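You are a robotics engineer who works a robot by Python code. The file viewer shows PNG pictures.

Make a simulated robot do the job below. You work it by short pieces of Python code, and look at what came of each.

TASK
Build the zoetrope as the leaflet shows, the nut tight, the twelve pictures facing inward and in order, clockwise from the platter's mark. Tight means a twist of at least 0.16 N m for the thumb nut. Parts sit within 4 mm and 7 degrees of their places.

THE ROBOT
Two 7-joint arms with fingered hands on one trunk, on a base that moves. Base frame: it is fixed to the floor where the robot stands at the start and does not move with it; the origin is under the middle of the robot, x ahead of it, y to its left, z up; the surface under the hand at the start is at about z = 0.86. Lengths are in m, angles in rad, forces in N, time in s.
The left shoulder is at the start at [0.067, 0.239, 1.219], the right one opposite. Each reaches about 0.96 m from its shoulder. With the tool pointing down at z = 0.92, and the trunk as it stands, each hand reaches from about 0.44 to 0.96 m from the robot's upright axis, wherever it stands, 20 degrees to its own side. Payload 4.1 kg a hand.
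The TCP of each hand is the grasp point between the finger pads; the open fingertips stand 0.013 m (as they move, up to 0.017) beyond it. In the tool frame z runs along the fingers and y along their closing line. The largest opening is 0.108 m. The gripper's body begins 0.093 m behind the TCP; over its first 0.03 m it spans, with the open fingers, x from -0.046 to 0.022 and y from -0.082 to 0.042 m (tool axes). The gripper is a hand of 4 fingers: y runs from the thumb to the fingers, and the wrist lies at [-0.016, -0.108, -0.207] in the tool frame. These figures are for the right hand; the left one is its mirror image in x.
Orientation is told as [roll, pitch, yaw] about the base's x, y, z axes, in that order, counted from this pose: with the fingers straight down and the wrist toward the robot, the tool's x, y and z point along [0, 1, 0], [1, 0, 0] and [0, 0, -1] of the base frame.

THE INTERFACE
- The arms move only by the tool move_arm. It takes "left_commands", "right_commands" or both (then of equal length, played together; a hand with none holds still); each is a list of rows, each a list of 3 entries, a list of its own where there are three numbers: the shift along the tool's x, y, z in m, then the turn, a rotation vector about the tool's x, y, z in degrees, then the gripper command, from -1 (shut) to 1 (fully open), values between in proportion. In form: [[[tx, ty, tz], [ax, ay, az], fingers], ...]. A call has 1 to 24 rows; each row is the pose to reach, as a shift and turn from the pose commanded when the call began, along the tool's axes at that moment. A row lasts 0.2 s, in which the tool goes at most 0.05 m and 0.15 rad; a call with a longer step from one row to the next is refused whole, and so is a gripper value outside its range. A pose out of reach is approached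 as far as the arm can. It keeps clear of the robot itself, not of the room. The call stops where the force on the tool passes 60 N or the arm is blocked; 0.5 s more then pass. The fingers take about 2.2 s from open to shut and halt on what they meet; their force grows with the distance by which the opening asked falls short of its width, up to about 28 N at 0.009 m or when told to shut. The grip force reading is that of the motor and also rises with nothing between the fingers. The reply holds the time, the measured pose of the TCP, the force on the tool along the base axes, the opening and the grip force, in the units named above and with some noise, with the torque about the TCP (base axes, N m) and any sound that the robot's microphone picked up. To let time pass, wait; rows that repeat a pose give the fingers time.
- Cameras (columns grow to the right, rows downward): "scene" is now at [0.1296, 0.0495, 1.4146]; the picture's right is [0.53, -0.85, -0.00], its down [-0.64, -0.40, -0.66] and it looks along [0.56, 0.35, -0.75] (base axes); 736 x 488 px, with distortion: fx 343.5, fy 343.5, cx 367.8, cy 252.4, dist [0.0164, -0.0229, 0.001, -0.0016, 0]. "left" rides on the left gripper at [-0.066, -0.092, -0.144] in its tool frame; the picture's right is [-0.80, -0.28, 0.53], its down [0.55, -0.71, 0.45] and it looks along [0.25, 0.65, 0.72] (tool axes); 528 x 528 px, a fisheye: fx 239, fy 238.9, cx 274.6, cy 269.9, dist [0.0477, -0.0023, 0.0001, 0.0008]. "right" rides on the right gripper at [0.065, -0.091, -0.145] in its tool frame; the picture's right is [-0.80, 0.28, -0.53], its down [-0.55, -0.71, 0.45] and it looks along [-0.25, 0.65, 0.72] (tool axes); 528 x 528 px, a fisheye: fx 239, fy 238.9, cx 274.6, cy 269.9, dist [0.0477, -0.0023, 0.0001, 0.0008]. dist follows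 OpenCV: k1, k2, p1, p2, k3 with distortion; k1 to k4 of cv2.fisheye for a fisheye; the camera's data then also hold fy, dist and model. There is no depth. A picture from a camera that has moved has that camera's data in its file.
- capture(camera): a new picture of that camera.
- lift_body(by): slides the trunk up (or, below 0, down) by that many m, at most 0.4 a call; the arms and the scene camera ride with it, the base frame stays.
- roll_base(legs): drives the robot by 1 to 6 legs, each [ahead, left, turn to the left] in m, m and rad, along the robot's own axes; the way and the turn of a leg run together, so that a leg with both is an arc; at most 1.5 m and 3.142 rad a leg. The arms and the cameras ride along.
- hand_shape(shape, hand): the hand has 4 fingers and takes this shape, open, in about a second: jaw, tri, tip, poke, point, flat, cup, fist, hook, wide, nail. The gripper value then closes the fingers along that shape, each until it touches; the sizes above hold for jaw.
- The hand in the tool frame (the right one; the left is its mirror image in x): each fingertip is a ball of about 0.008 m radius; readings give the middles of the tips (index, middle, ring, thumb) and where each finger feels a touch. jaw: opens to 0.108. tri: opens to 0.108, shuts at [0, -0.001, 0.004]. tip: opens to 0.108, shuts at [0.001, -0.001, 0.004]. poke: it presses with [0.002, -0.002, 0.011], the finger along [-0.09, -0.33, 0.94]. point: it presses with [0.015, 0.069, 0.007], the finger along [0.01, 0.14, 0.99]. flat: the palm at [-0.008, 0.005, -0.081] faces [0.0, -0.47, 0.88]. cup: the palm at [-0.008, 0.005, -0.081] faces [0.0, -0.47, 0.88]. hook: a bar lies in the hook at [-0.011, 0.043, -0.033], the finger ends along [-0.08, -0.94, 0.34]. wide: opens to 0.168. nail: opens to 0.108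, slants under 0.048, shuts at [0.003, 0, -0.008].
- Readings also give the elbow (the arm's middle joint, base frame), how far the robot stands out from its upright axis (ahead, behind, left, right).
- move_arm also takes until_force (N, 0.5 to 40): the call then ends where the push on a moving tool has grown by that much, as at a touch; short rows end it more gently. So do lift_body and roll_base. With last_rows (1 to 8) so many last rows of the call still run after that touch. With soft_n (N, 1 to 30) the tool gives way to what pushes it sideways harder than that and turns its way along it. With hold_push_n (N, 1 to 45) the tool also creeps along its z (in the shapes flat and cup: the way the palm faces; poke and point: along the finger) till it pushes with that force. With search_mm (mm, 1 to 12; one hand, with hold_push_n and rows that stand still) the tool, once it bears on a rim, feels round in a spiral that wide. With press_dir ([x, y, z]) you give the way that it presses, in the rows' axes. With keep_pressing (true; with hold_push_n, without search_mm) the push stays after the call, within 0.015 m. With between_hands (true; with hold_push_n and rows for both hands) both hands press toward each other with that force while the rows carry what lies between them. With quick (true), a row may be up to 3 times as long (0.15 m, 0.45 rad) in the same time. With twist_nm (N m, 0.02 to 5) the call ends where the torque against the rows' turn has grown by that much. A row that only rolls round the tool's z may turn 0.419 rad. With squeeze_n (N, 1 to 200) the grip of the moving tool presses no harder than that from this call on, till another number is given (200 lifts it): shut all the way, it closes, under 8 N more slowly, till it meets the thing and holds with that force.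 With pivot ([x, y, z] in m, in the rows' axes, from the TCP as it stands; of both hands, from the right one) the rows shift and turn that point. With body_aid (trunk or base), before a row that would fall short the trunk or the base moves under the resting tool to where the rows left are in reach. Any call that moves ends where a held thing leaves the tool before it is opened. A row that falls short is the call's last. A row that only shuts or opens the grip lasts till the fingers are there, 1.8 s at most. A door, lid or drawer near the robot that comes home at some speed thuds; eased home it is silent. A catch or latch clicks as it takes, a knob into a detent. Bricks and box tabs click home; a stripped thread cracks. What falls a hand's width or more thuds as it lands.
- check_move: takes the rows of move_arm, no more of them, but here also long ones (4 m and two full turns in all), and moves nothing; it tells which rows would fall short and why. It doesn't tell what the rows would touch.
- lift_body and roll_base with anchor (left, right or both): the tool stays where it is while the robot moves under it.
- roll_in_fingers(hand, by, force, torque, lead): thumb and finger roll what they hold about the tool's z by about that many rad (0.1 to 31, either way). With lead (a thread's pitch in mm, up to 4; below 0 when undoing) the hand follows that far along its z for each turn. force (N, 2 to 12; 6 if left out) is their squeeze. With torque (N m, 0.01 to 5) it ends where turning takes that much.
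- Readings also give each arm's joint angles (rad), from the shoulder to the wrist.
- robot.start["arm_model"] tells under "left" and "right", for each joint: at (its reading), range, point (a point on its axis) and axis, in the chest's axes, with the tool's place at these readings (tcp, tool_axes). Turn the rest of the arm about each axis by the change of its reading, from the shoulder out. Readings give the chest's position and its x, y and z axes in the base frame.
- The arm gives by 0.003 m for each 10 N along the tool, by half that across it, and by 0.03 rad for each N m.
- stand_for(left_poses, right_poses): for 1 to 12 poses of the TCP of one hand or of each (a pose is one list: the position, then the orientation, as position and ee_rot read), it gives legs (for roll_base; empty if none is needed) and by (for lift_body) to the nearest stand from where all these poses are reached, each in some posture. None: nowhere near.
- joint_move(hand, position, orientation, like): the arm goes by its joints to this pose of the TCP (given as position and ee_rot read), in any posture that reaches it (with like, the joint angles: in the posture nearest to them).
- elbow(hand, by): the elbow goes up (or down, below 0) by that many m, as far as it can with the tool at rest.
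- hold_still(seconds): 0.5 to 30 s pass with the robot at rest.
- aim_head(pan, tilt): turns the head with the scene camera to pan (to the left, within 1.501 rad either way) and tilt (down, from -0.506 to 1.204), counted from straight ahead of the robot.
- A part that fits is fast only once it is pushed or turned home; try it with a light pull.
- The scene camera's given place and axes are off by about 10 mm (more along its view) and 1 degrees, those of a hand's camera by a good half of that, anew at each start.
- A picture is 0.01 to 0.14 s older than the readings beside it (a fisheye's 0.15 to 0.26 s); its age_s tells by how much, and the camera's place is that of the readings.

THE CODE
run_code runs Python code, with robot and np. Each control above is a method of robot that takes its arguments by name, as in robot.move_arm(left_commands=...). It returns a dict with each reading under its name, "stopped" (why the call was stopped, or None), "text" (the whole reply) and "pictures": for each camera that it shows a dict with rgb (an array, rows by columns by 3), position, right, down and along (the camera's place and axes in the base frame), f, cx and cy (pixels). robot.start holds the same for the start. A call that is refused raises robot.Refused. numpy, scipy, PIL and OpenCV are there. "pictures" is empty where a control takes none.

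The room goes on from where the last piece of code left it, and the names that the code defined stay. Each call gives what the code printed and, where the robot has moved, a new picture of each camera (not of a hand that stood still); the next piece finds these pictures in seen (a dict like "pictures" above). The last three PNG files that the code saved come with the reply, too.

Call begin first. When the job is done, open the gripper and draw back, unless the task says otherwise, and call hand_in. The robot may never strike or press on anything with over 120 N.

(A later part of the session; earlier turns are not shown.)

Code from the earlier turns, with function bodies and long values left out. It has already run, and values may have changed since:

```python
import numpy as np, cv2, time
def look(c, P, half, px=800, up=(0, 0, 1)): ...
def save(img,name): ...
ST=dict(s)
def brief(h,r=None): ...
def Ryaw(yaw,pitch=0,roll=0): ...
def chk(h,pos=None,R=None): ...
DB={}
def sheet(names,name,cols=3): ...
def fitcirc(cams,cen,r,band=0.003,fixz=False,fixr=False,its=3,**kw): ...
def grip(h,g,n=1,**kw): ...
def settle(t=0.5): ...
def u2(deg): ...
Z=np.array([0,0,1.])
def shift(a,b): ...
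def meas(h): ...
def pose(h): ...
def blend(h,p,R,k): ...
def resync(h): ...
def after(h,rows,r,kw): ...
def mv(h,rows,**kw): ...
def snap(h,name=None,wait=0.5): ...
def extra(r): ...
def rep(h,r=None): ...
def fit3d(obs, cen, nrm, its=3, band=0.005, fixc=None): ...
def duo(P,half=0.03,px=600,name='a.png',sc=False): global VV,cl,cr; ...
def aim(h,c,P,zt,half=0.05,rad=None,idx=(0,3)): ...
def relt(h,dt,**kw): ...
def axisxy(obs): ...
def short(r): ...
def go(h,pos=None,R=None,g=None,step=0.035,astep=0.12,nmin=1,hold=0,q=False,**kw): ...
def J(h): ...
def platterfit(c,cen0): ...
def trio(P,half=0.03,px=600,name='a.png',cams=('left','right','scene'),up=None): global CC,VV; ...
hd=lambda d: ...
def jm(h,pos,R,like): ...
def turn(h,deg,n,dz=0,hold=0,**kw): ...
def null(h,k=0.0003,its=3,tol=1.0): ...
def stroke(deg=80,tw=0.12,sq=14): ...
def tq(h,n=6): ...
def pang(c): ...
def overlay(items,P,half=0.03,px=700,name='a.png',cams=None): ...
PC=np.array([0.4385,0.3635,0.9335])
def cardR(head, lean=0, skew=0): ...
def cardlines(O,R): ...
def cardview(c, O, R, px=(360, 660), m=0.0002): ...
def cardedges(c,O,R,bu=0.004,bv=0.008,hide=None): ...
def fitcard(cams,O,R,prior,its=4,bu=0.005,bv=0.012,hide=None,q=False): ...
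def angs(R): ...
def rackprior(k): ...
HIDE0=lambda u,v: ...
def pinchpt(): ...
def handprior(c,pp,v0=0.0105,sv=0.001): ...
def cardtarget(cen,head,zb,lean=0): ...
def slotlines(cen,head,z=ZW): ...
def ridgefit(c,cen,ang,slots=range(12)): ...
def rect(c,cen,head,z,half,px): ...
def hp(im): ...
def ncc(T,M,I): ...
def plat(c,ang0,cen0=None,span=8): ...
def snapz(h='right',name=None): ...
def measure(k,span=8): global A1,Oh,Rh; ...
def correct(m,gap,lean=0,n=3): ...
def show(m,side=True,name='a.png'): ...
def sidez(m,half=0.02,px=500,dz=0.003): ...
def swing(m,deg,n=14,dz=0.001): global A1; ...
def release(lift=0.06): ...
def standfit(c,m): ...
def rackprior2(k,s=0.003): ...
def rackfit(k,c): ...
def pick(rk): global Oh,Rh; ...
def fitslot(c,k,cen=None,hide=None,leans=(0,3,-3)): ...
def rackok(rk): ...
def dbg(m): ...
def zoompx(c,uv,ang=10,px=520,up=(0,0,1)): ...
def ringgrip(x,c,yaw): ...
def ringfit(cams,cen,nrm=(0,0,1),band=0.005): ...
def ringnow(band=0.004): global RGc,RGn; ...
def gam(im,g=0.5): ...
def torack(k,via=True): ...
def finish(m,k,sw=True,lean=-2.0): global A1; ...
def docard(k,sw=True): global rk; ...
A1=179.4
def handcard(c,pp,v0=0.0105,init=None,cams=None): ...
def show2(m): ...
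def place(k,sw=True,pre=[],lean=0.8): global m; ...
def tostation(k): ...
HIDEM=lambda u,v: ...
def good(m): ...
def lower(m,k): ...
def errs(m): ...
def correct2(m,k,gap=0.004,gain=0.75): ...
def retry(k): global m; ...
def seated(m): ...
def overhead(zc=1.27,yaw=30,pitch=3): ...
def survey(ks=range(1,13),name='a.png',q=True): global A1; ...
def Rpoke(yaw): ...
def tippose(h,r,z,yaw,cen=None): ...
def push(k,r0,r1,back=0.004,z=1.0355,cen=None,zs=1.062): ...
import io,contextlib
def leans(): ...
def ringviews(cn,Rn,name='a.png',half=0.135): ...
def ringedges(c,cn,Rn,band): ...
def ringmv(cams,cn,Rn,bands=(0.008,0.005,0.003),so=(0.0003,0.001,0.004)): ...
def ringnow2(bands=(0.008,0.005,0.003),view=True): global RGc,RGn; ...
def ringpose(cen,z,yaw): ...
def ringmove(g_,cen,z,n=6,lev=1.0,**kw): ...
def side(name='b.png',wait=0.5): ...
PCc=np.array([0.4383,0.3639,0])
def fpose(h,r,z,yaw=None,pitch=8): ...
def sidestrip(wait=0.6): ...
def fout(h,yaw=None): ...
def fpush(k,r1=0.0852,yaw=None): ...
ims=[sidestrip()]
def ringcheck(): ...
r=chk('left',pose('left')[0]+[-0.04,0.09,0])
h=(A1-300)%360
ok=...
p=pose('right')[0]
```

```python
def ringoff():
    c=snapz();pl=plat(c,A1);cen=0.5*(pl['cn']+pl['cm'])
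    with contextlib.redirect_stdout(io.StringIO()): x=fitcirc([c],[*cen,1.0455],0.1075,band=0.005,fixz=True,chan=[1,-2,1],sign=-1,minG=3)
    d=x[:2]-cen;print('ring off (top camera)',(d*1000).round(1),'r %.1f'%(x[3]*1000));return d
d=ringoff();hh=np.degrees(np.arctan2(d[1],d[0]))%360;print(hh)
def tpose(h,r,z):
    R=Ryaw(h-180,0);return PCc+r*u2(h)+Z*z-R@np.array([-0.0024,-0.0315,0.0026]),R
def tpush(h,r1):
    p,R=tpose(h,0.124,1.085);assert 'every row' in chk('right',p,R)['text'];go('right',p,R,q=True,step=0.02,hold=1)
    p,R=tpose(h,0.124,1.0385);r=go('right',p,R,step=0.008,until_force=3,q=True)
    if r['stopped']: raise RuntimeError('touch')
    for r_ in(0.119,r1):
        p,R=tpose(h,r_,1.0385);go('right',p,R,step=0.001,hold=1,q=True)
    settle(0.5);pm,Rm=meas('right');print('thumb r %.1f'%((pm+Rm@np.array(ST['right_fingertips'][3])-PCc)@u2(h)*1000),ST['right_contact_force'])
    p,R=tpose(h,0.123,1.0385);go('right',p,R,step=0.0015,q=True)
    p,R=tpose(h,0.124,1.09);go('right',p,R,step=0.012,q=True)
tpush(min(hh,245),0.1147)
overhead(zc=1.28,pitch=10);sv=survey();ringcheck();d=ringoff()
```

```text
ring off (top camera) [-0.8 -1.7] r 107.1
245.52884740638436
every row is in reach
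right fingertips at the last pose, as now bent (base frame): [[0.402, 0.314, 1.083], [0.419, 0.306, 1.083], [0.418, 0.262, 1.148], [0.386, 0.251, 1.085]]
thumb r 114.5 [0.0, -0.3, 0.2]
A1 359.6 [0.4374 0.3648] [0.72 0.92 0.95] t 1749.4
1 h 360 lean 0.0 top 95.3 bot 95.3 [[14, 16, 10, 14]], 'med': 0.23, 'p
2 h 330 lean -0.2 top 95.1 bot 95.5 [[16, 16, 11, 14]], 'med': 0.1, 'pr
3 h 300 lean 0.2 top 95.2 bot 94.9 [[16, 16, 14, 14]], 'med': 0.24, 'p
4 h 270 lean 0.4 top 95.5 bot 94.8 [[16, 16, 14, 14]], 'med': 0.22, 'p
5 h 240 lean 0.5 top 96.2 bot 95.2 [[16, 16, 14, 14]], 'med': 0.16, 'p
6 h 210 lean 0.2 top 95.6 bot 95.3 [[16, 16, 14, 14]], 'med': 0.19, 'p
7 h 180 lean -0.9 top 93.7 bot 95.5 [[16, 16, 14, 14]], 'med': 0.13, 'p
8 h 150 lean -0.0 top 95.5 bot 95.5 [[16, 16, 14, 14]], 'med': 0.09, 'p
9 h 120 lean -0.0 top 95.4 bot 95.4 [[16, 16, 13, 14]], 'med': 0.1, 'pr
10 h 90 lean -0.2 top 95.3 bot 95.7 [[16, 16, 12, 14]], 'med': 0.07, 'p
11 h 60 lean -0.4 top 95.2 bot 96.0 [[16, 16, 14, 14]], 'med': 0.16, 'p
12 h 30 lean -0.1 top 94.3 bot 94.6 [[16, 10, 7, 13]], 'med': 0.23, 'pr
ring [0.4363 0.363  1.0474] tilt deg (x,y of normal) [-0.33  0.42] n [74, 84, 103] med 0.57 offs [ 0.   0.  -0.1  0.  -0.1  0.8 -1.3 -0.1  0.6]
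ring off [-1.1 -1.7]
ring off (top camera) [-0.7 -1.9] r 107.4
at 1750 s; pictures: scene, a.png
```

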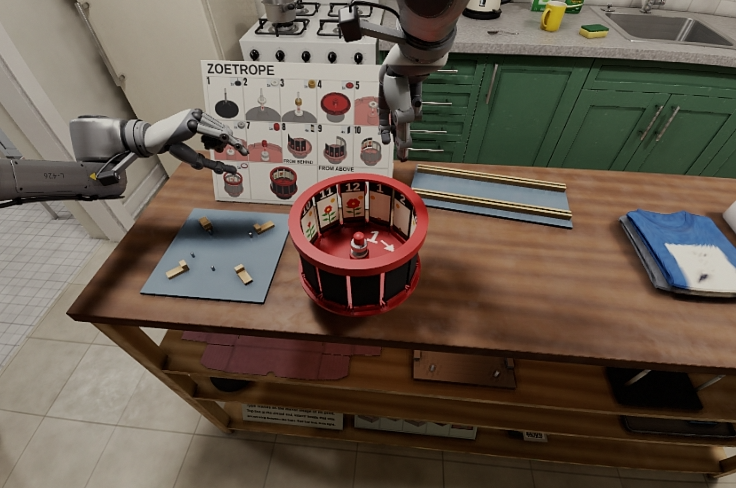

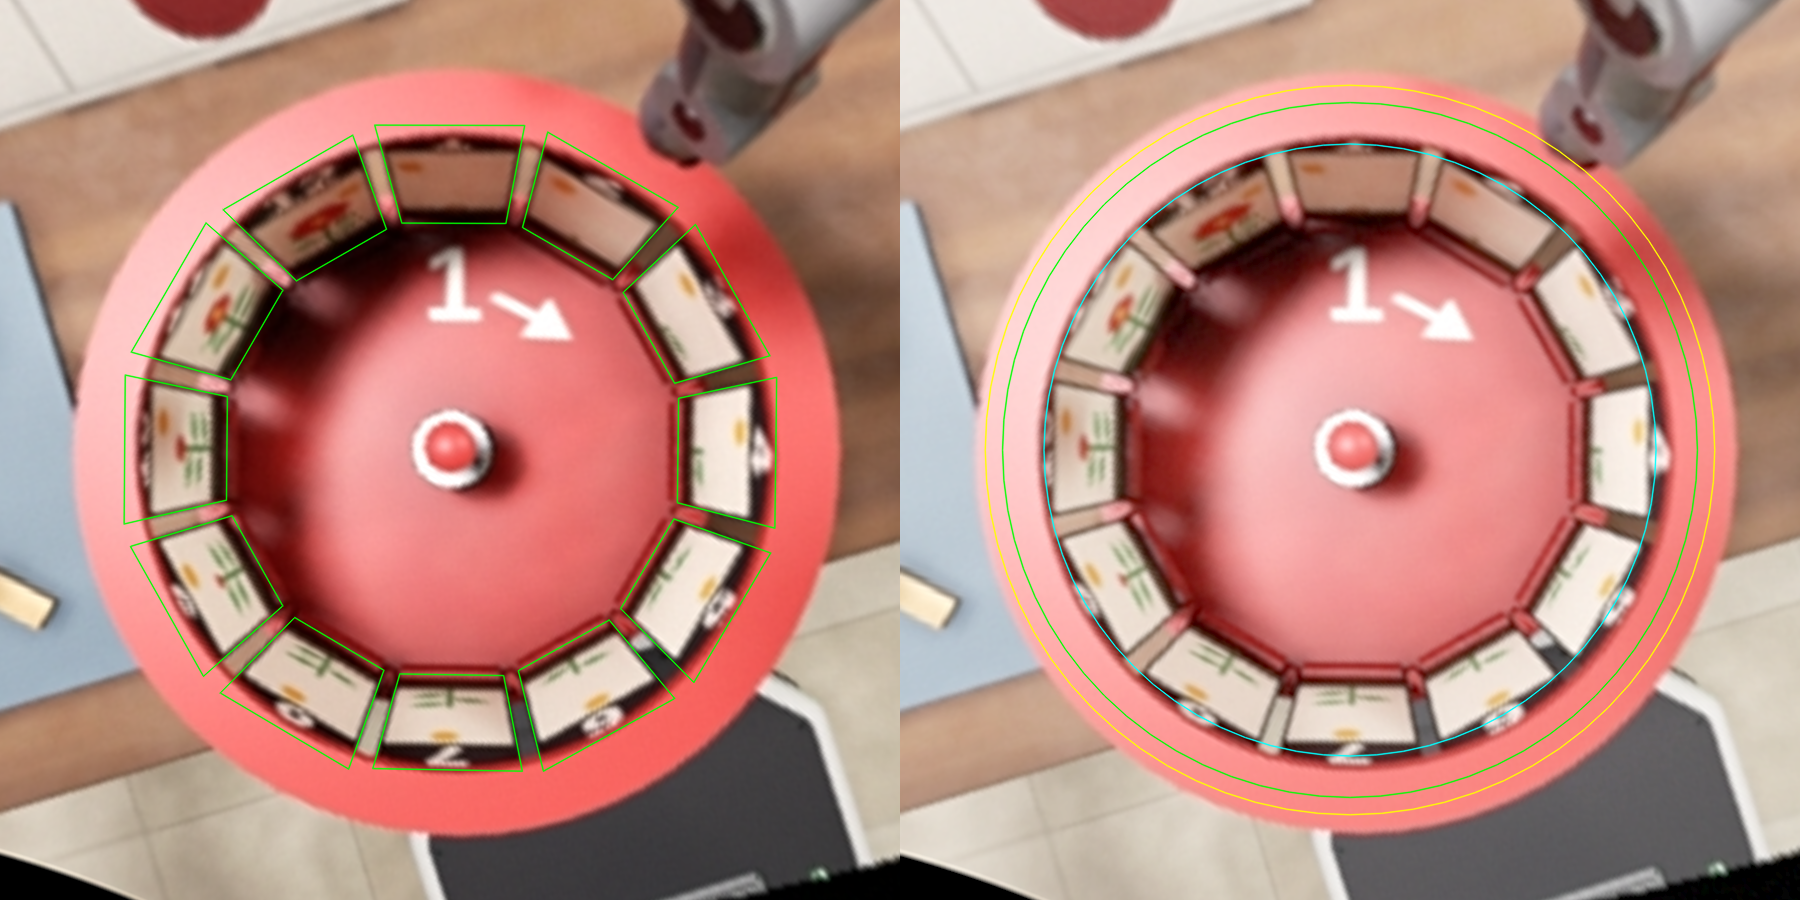

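```python
tpush(245,0.1126)
overhead(zc=1.28,pitch=10);sv=survey();ringcheck();d=ringoff()
```

```text
every row is in reach
right fingertips at the last pose, as now bent (base frame): [[0.401, 0.315, 1.083], [0.419, 0.307, 1.083], [0.418, 0.263, 1.147], [0.386, 0.251, 1.084]]
thumb r 113.2 [0.0, -0.2, -0.1]
A1 359.6 [0.4376 0.365 ] [0.73 0.94 0.97] t 1763.7
1 h 360 lean 0.1 top 95.5 bot 95.2 [[12, 16, 10, 14]], 'med': 0.19, 'p
2 h 330 lean -0.2 top 95.3 bot 95.7 [[16, 16, 11, 14]], 'med': 0.1, 'pr
3 h 300 lean 0.2 top 95.3 bot 94.9 [[16, 16, 14, 14]], 'med': 0.26, 'p
4 h 270 lean -0.1 top 94.8 bot 95.0 [[16, 16, 14, 14]], 'med': 0.27, 'p
5 h 240 lean 0.2 top 95.6 bot 95.3 [[16, 16, 14, 14]], 'med': 0.19, 'p
6 h 210 lean 0.1 top 95.5 bot 95.3 [[16, 16, 14, 14]], 'med': 0.18, 'p
7 h 180 lean -1.7 top 92.3 bot 95.5 [[16, 16, 14, 14]], 'med': 0.16, 'p
8 h 150 lean -0.1 top 95.4 bot 95.6 [[16, 16, 14, 14]], 'med': 0.09, 'p
9 h 120 lean 0.1 top 95.6 bot 95.5 [[16, 16, 14, 14]], 'med': 0.11, 'p
10 h 90 lean -0.0 top 95.6 bot 95.7 [[16, 16, 12, 14]], 'med': 0.07, 'p
11 h 60 lean 0.0 top 95.9 bot 95.8 [[16, 16, 13, 14]], 'med': 0.13, 'p
12 h 30 lean -0.8 top 93.8 bot 95.2 [[15, 11, 6, 13]], 'med': 0.2, 'pri
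ring [0.4378 0.3642 1.0474] tilt deg (x,y of normal) [-0.46  0.5 ] n [71, 81, 106] med 0.63 offs [ 0.   0.  -0.1 -0.  -0.1  0.9 -1.2  0.1  0.7]
ring off [ 0.2 -0.6]
ring off (top camera) [ 0.7 -1. ] r 107.4
at 1765 s; pictures: scene, a.png
```

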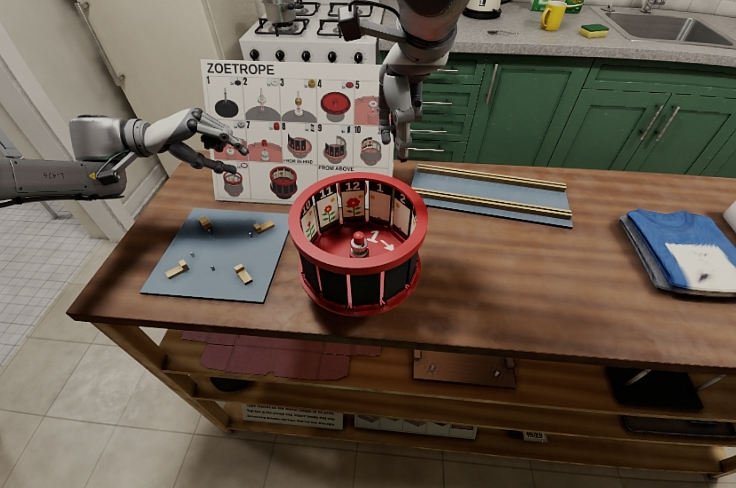

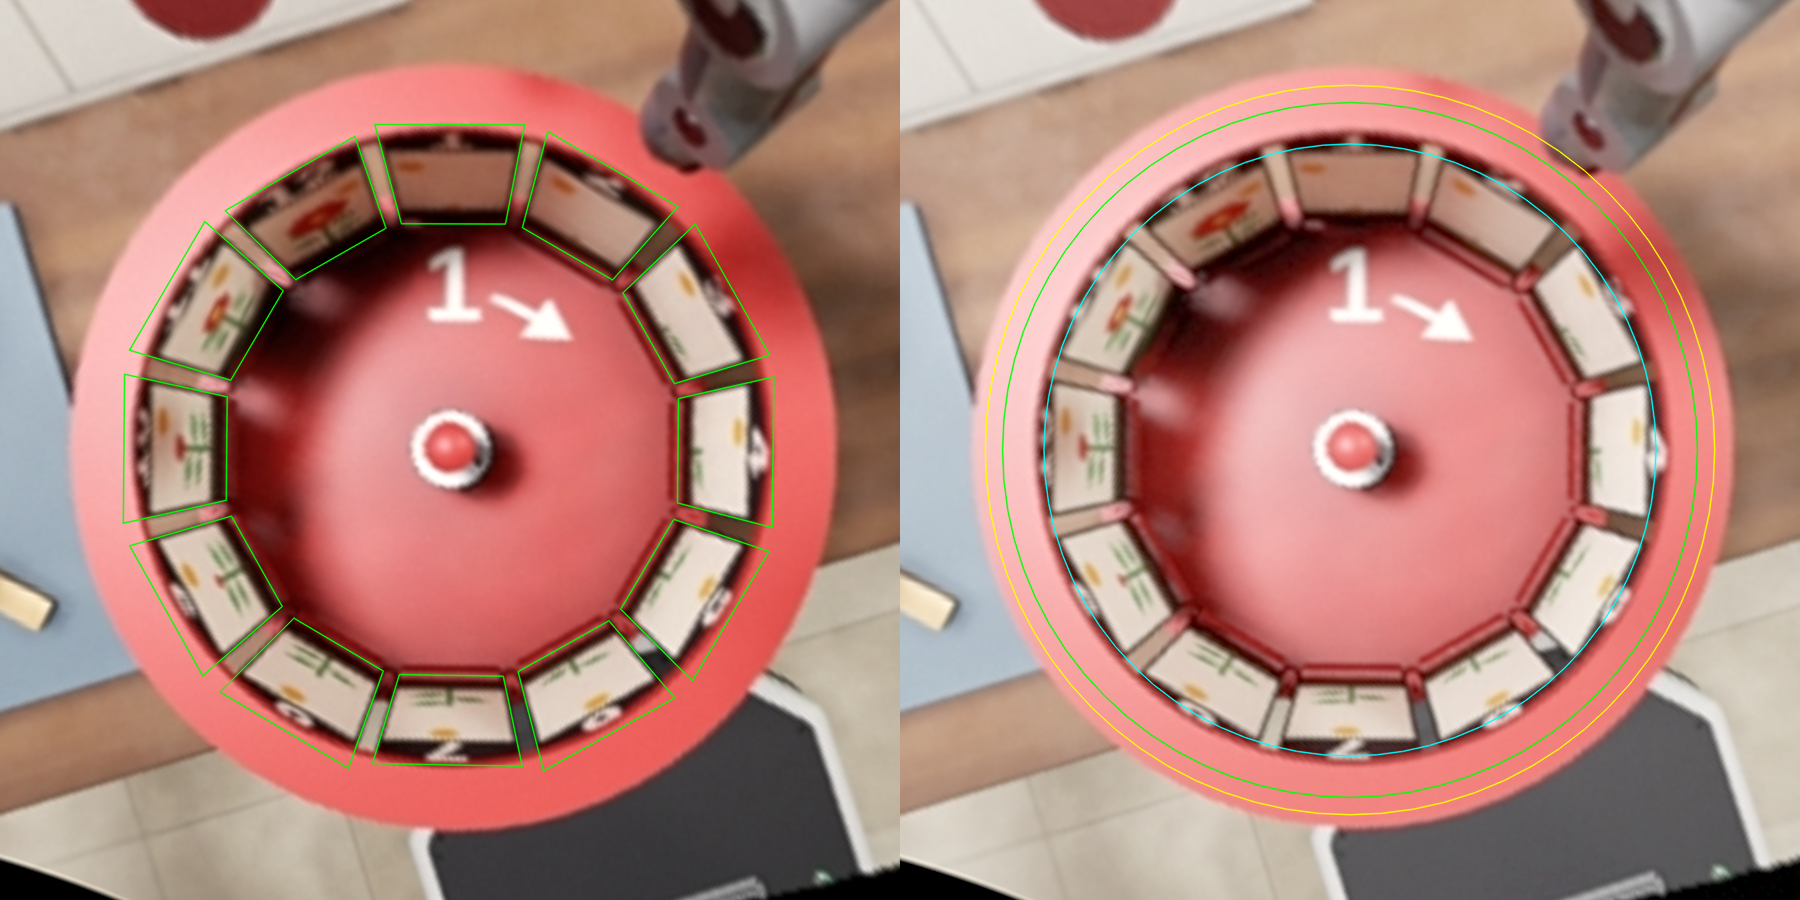

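```python
fpush(7,0.0858)
overhead(zc=1.28,pitch=10);settle(10);sv=survey();ringcheck();d=ringoff()
```

```text
card 7 tip r [85.1 85.1] [-0.1, -0.1, -0.5]
A1 359.6 [0.4373 0.3645] [0.73 0.92 0.96] t 1789.0
1 h 360 lean -0.1 top 95.0 bot 95.3 [[12, 16, 10, 14]], 'med': 0.19, 'p
2 h 330 lean 0.2 top 95.5 bot 95.2 [[16, 16, 10, 14]], 'med': 0.08, 'p
3 h 300 lean 0.2 top 95.2 bot 94.8 [[16, 16, 14, 14]], 'med': 0.23, 'p
4 h 270 lean 0.3 top 95.4 bot 94.8 [[16, 16, 14, 14]], 'med': 0.21, 'p
5 h 240 lean 0.3 top 95.8 bot 95.1 [[16, 16, 14, 14]], 'med': 0.15, 'p
6 h 210 lean 0.2 top 95.4 bot 95.1 [[16, 16, 14, 14]], 'med': 0.19, 'p
7 h 180 lean -0.2 top 94.9 bot 95.3 [[16, 16, 14, 14]], 'med': 0.13, 'p
8 h 150 lean -0.1 top 95.2 bot 95.4 [[16, 16, 14, 14]], 'med': 0.06, 'p
9 h 120 lean 0.0 top 95.3 bot 95.2 [[16, 16, 14, 14]], 'med': 0.1, 'pr
10 h 90 lean -0.3 top 95.1 bot 95.6 [[16, 16, 12, 14]], 'med': 0.06, 'p
11 h 60 lean -0.3 top 95.1 bot 95.6 [[16, 16, 13, 14]], 'med': 0.14, 'p
12 h 30 lean -0.7 top 93.4 bot 94.7 [[16, 11, 8, 12]], 'med': 0.21, 'pr
ring [0.4355 0.363  1.0469] tilt deg (x,y of normal) [-0.41  0.42] n [73, 85, 102] med 0.59 offs [ 0.   0.  -0.   0.  -0.1  0.5 -1.5 -0.3  0.2]
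ring off [-1.8 -1.5]
ring off (top camera) [-1.2 -1.5] r 107.1
at 1790 s; pictures: scene, a.png
```

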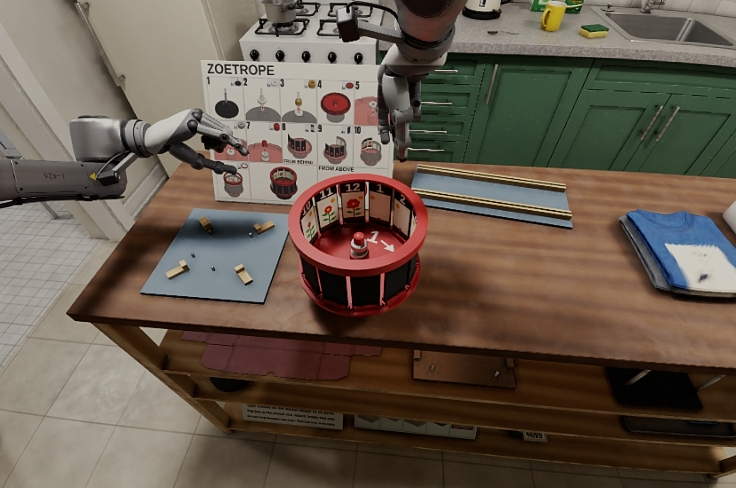

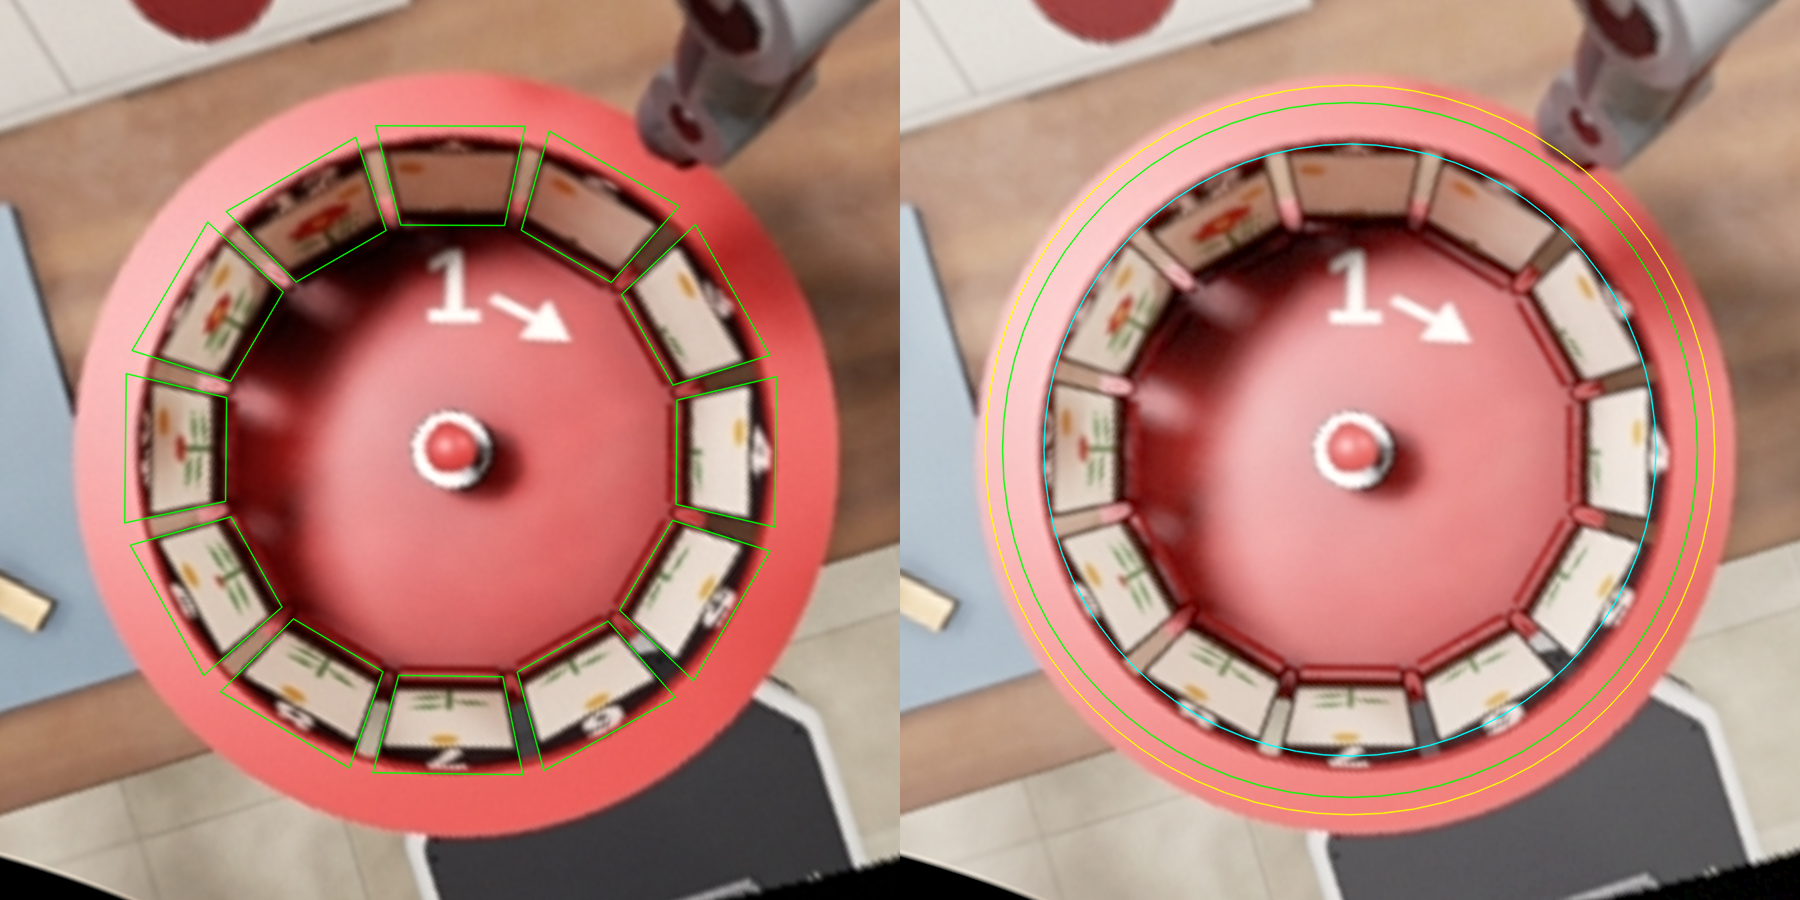

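```python
tpush(228,0.1131)
overhead(zc=1.28,pitch=10);settle(5);sv=survey();ringcheck();d=ringoff()
```

```text
every row is in reach
right fingertips at the last pose, as now bent (base frame): [[0.389, 0.328, 1.084], [0.403, 0.316, 1.084], [0.389, 0.274, 1.148], [0.355, 0.272, 1.085]]
thumb r 111.9 [0.4, -0.3, 0.1]
A1 359.6 [0.4374 0.3635] [0.73 0.93 0.97] t 1808.1
1 h 360 lean 0.0 top 95.2 bot 95.2 [[13, 16, 11, 14]], 'med': 0.19, 'p
2 h 330 lean 0.0 top 95.4 bot 95.4 [[16, 16, 11, 14]], 'med': 0.1, 'pr
3 h 300 lean 0.1 top 95.0 bot 94.8 [[16, 16, 14, 14]], 'med': 0.23, 'p
4 h 270 lean -0.3 top 94.2 bot 94.7 [[16, 16, 14, 14]], 'med': 0.22, 'p
5 h 240 lean 0.1 top 95.4 bot 95.1 [[16, 16, 14, 14]], 'med': 0.16, 'p
6 h 210 lean 0.1 top 95.2 bot 95.1 [[16, 16, 14, 14]], 'med': 0.18, 'p
7 h 180 lean -1.3 top 92.7 bot 95.1 [[16, 16, 14, 14]], 'med': 0.13, 'p
8 h 150 lean -0.1 top 95.2 bot 95.3 [[16, 16, 14, 14]], 'med': 0.11, 'p
9 h 120 lean 0.0 top 95.2 bot 95.1 [[16, 16, 14, 14]], 'med': 0.08, 'p
10 h 90 lean -0.1 top 95.2 bot 95.4 [[16, 16, 12, 14]], 'med': 0.07, 'p
11 h 60 lean -0.2 top 95.3 bot 95.7 [[16, 16, 13, 14]], 'med': 0.14, 'p
12 h 30 lean -0.6 top 93.9 bot 95.1 [[15, 11, 6, 13]], 'med': 0.21, 'pr
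ring [0.4378 0.3634 1.0466] tilt deg (x,y of normal) [-0.42  0.39] n [71, 82, 100] med 0.53 offs [ 0.   0.  -0.  -0.  -0.1  0.3 -1.6 -1.1  0.1]
ring off [ 0.4 -0.1]
ring off (top camera) [ 0.9 -0.3] r 106.9
at 1809 s; pictures: scene, a.png
```

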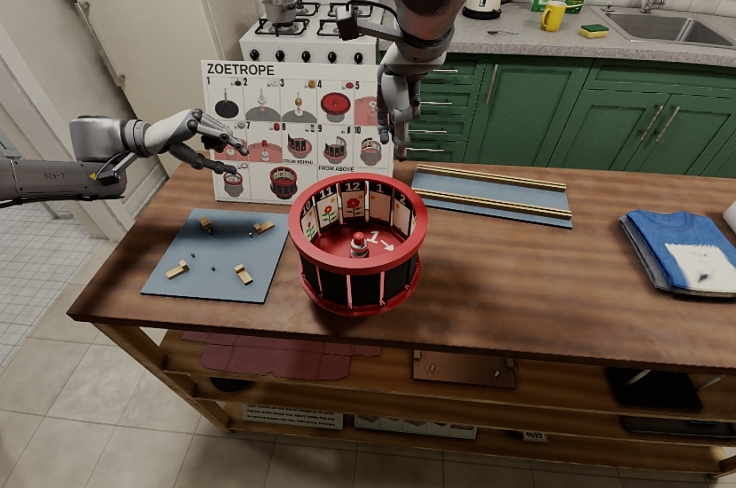

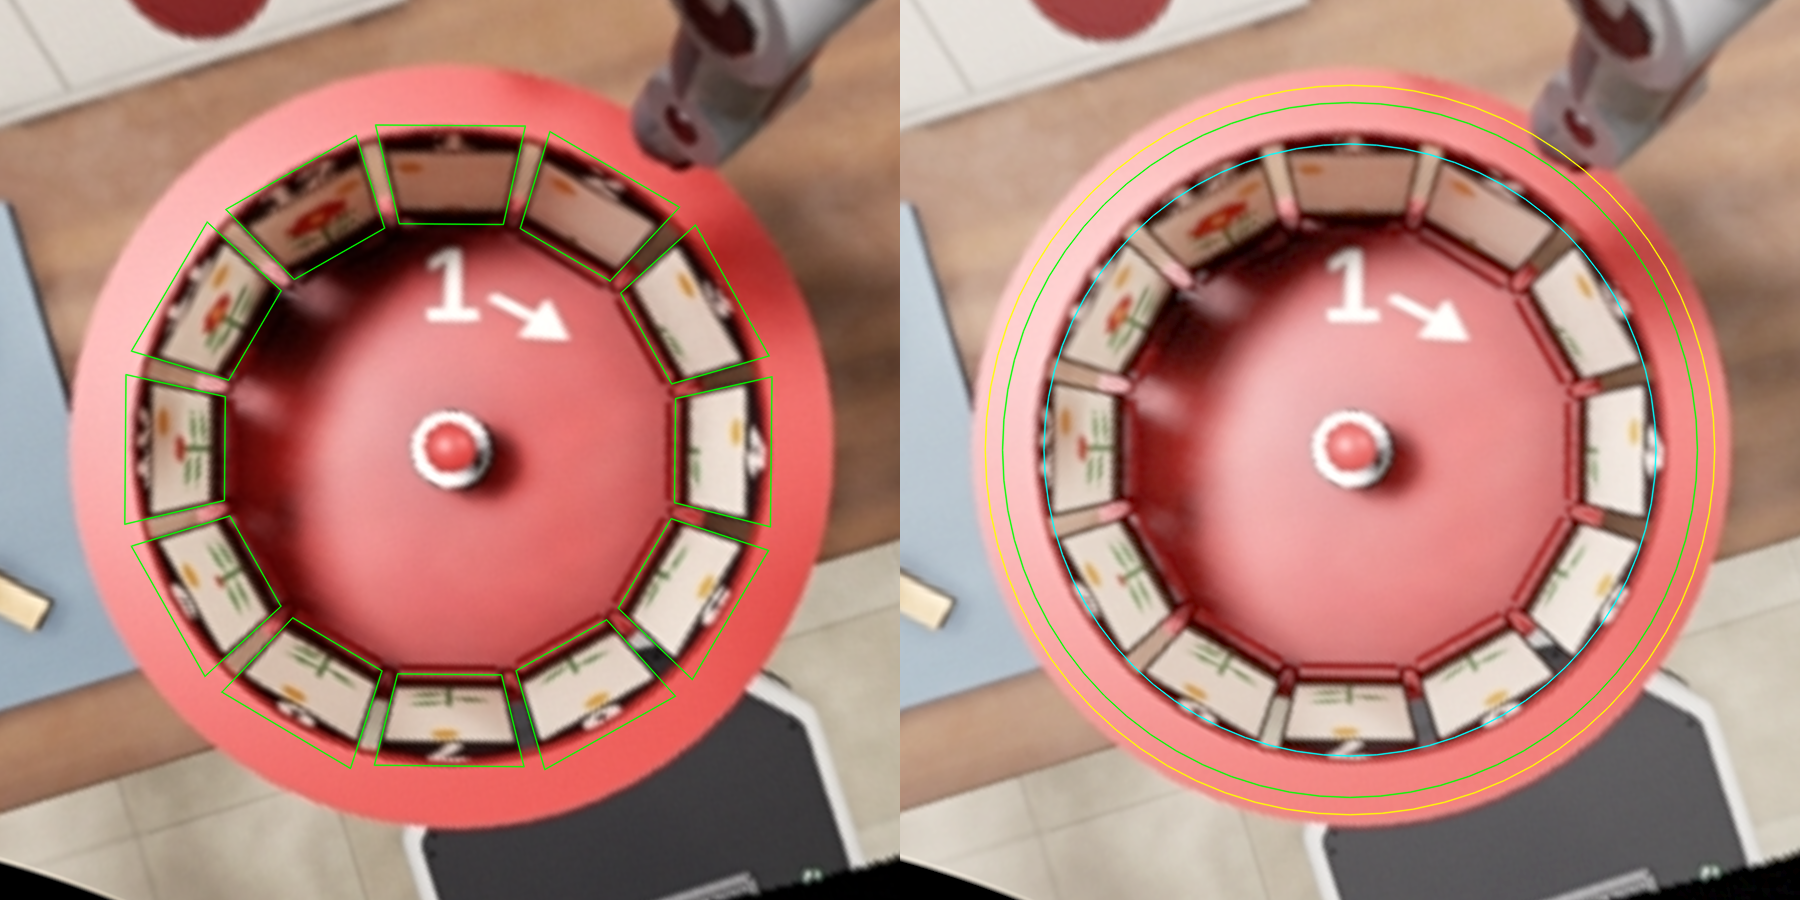

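```python
p=pose('right')[0];go('right',[p[0],p[1],1.18],q=True)
go('right',[0.55,0.08,1.15],Ryaw(20,0),g=1.0,hold=4)
tl=pose('left')[0]+[-0.04,0.06,0.08]
r=chk('left',tl)
if 'every row' in r['text']: go('left',tl,step=0.02)
grip('left',1.0,3);brief('left')
settle(20)
cs=snap('scene',wait=0);cl=snap('left',wait=0);cr=snap('right',wait=0)
P=[PC[0],PC[1],0.97]
sheet([look(cs,P,0.16,620)['rgb'],look(cl,P,0.16,620)['rgb'],look(cr,P,0.16,620)['rgb']],'a.png',3)
save(DB['S0']['rgb'],'b.png')
```

```text
right t 1812.6 p [0.5505, 0.0781, 1.1504] rpy [-0.2  0.1 20.1] F [0.7, -0.3, -0.8] T [0.0, -0.01, 0.03] w 0.1057 gf 0.1 stop None
every row is in reach
left fingertips at the last pose, as now bent (base frame): [[0.477, 0.688, 1.127], [0.457, 0.748, 1.139], [0.468, 0.763, 1.143], [0.464, 0.718, 1.088]]
left t 1814.3 p [0.4685, 0.7062, 1.1101] rpy [  0.1 -50.2 -62.2] F [-0.7, 0.4, -0.1] T [-0.01, 0.0, -0.01] w 0.0329 gf 0.2 stop None
left t 1819.8 p [0.4682, 0.7056, 1.1114] rpy [  0.1 -50.2 -62.2] F [-0.2, 0.2, 0.7] T [0.02, 0.0, -0.01] w 0.1041 gf 0.0 stop None
at 1840 s; pictures: scene, right, left, a.png, b.png
```

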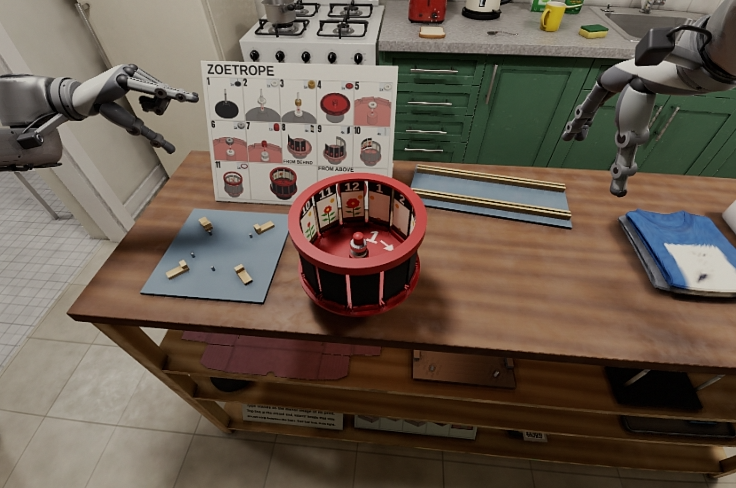

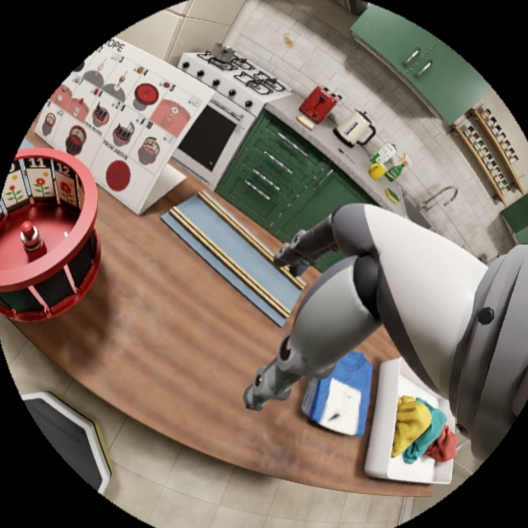

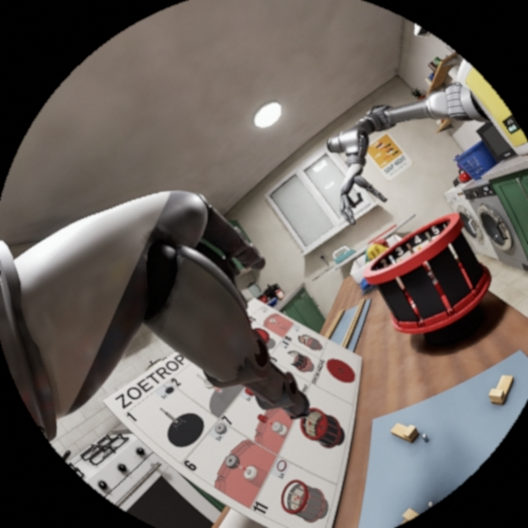

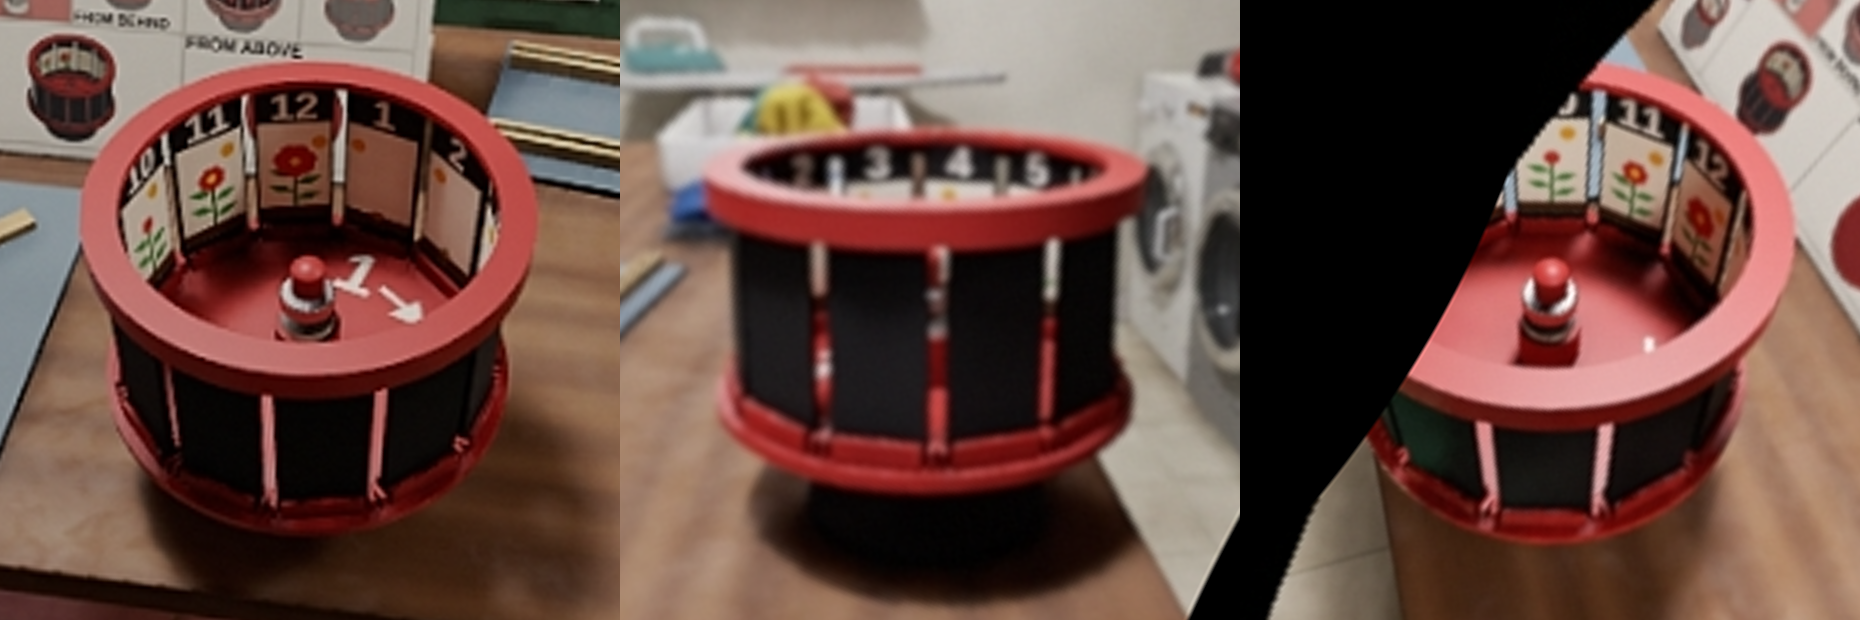

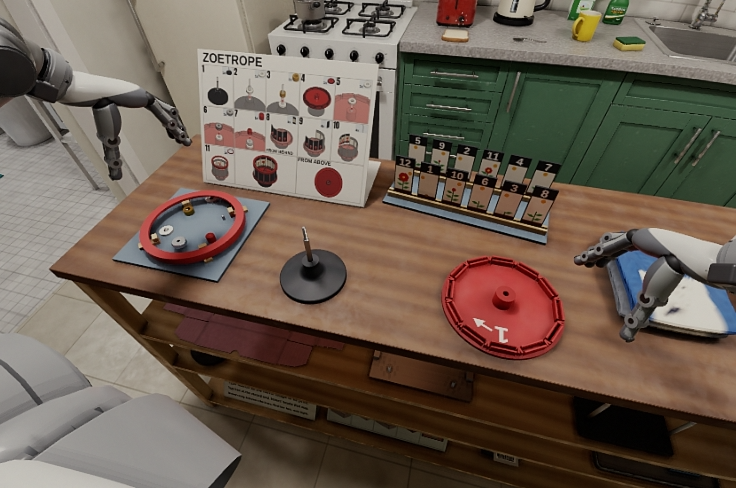

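Request:
hand_in()

```text
Handed in.
```

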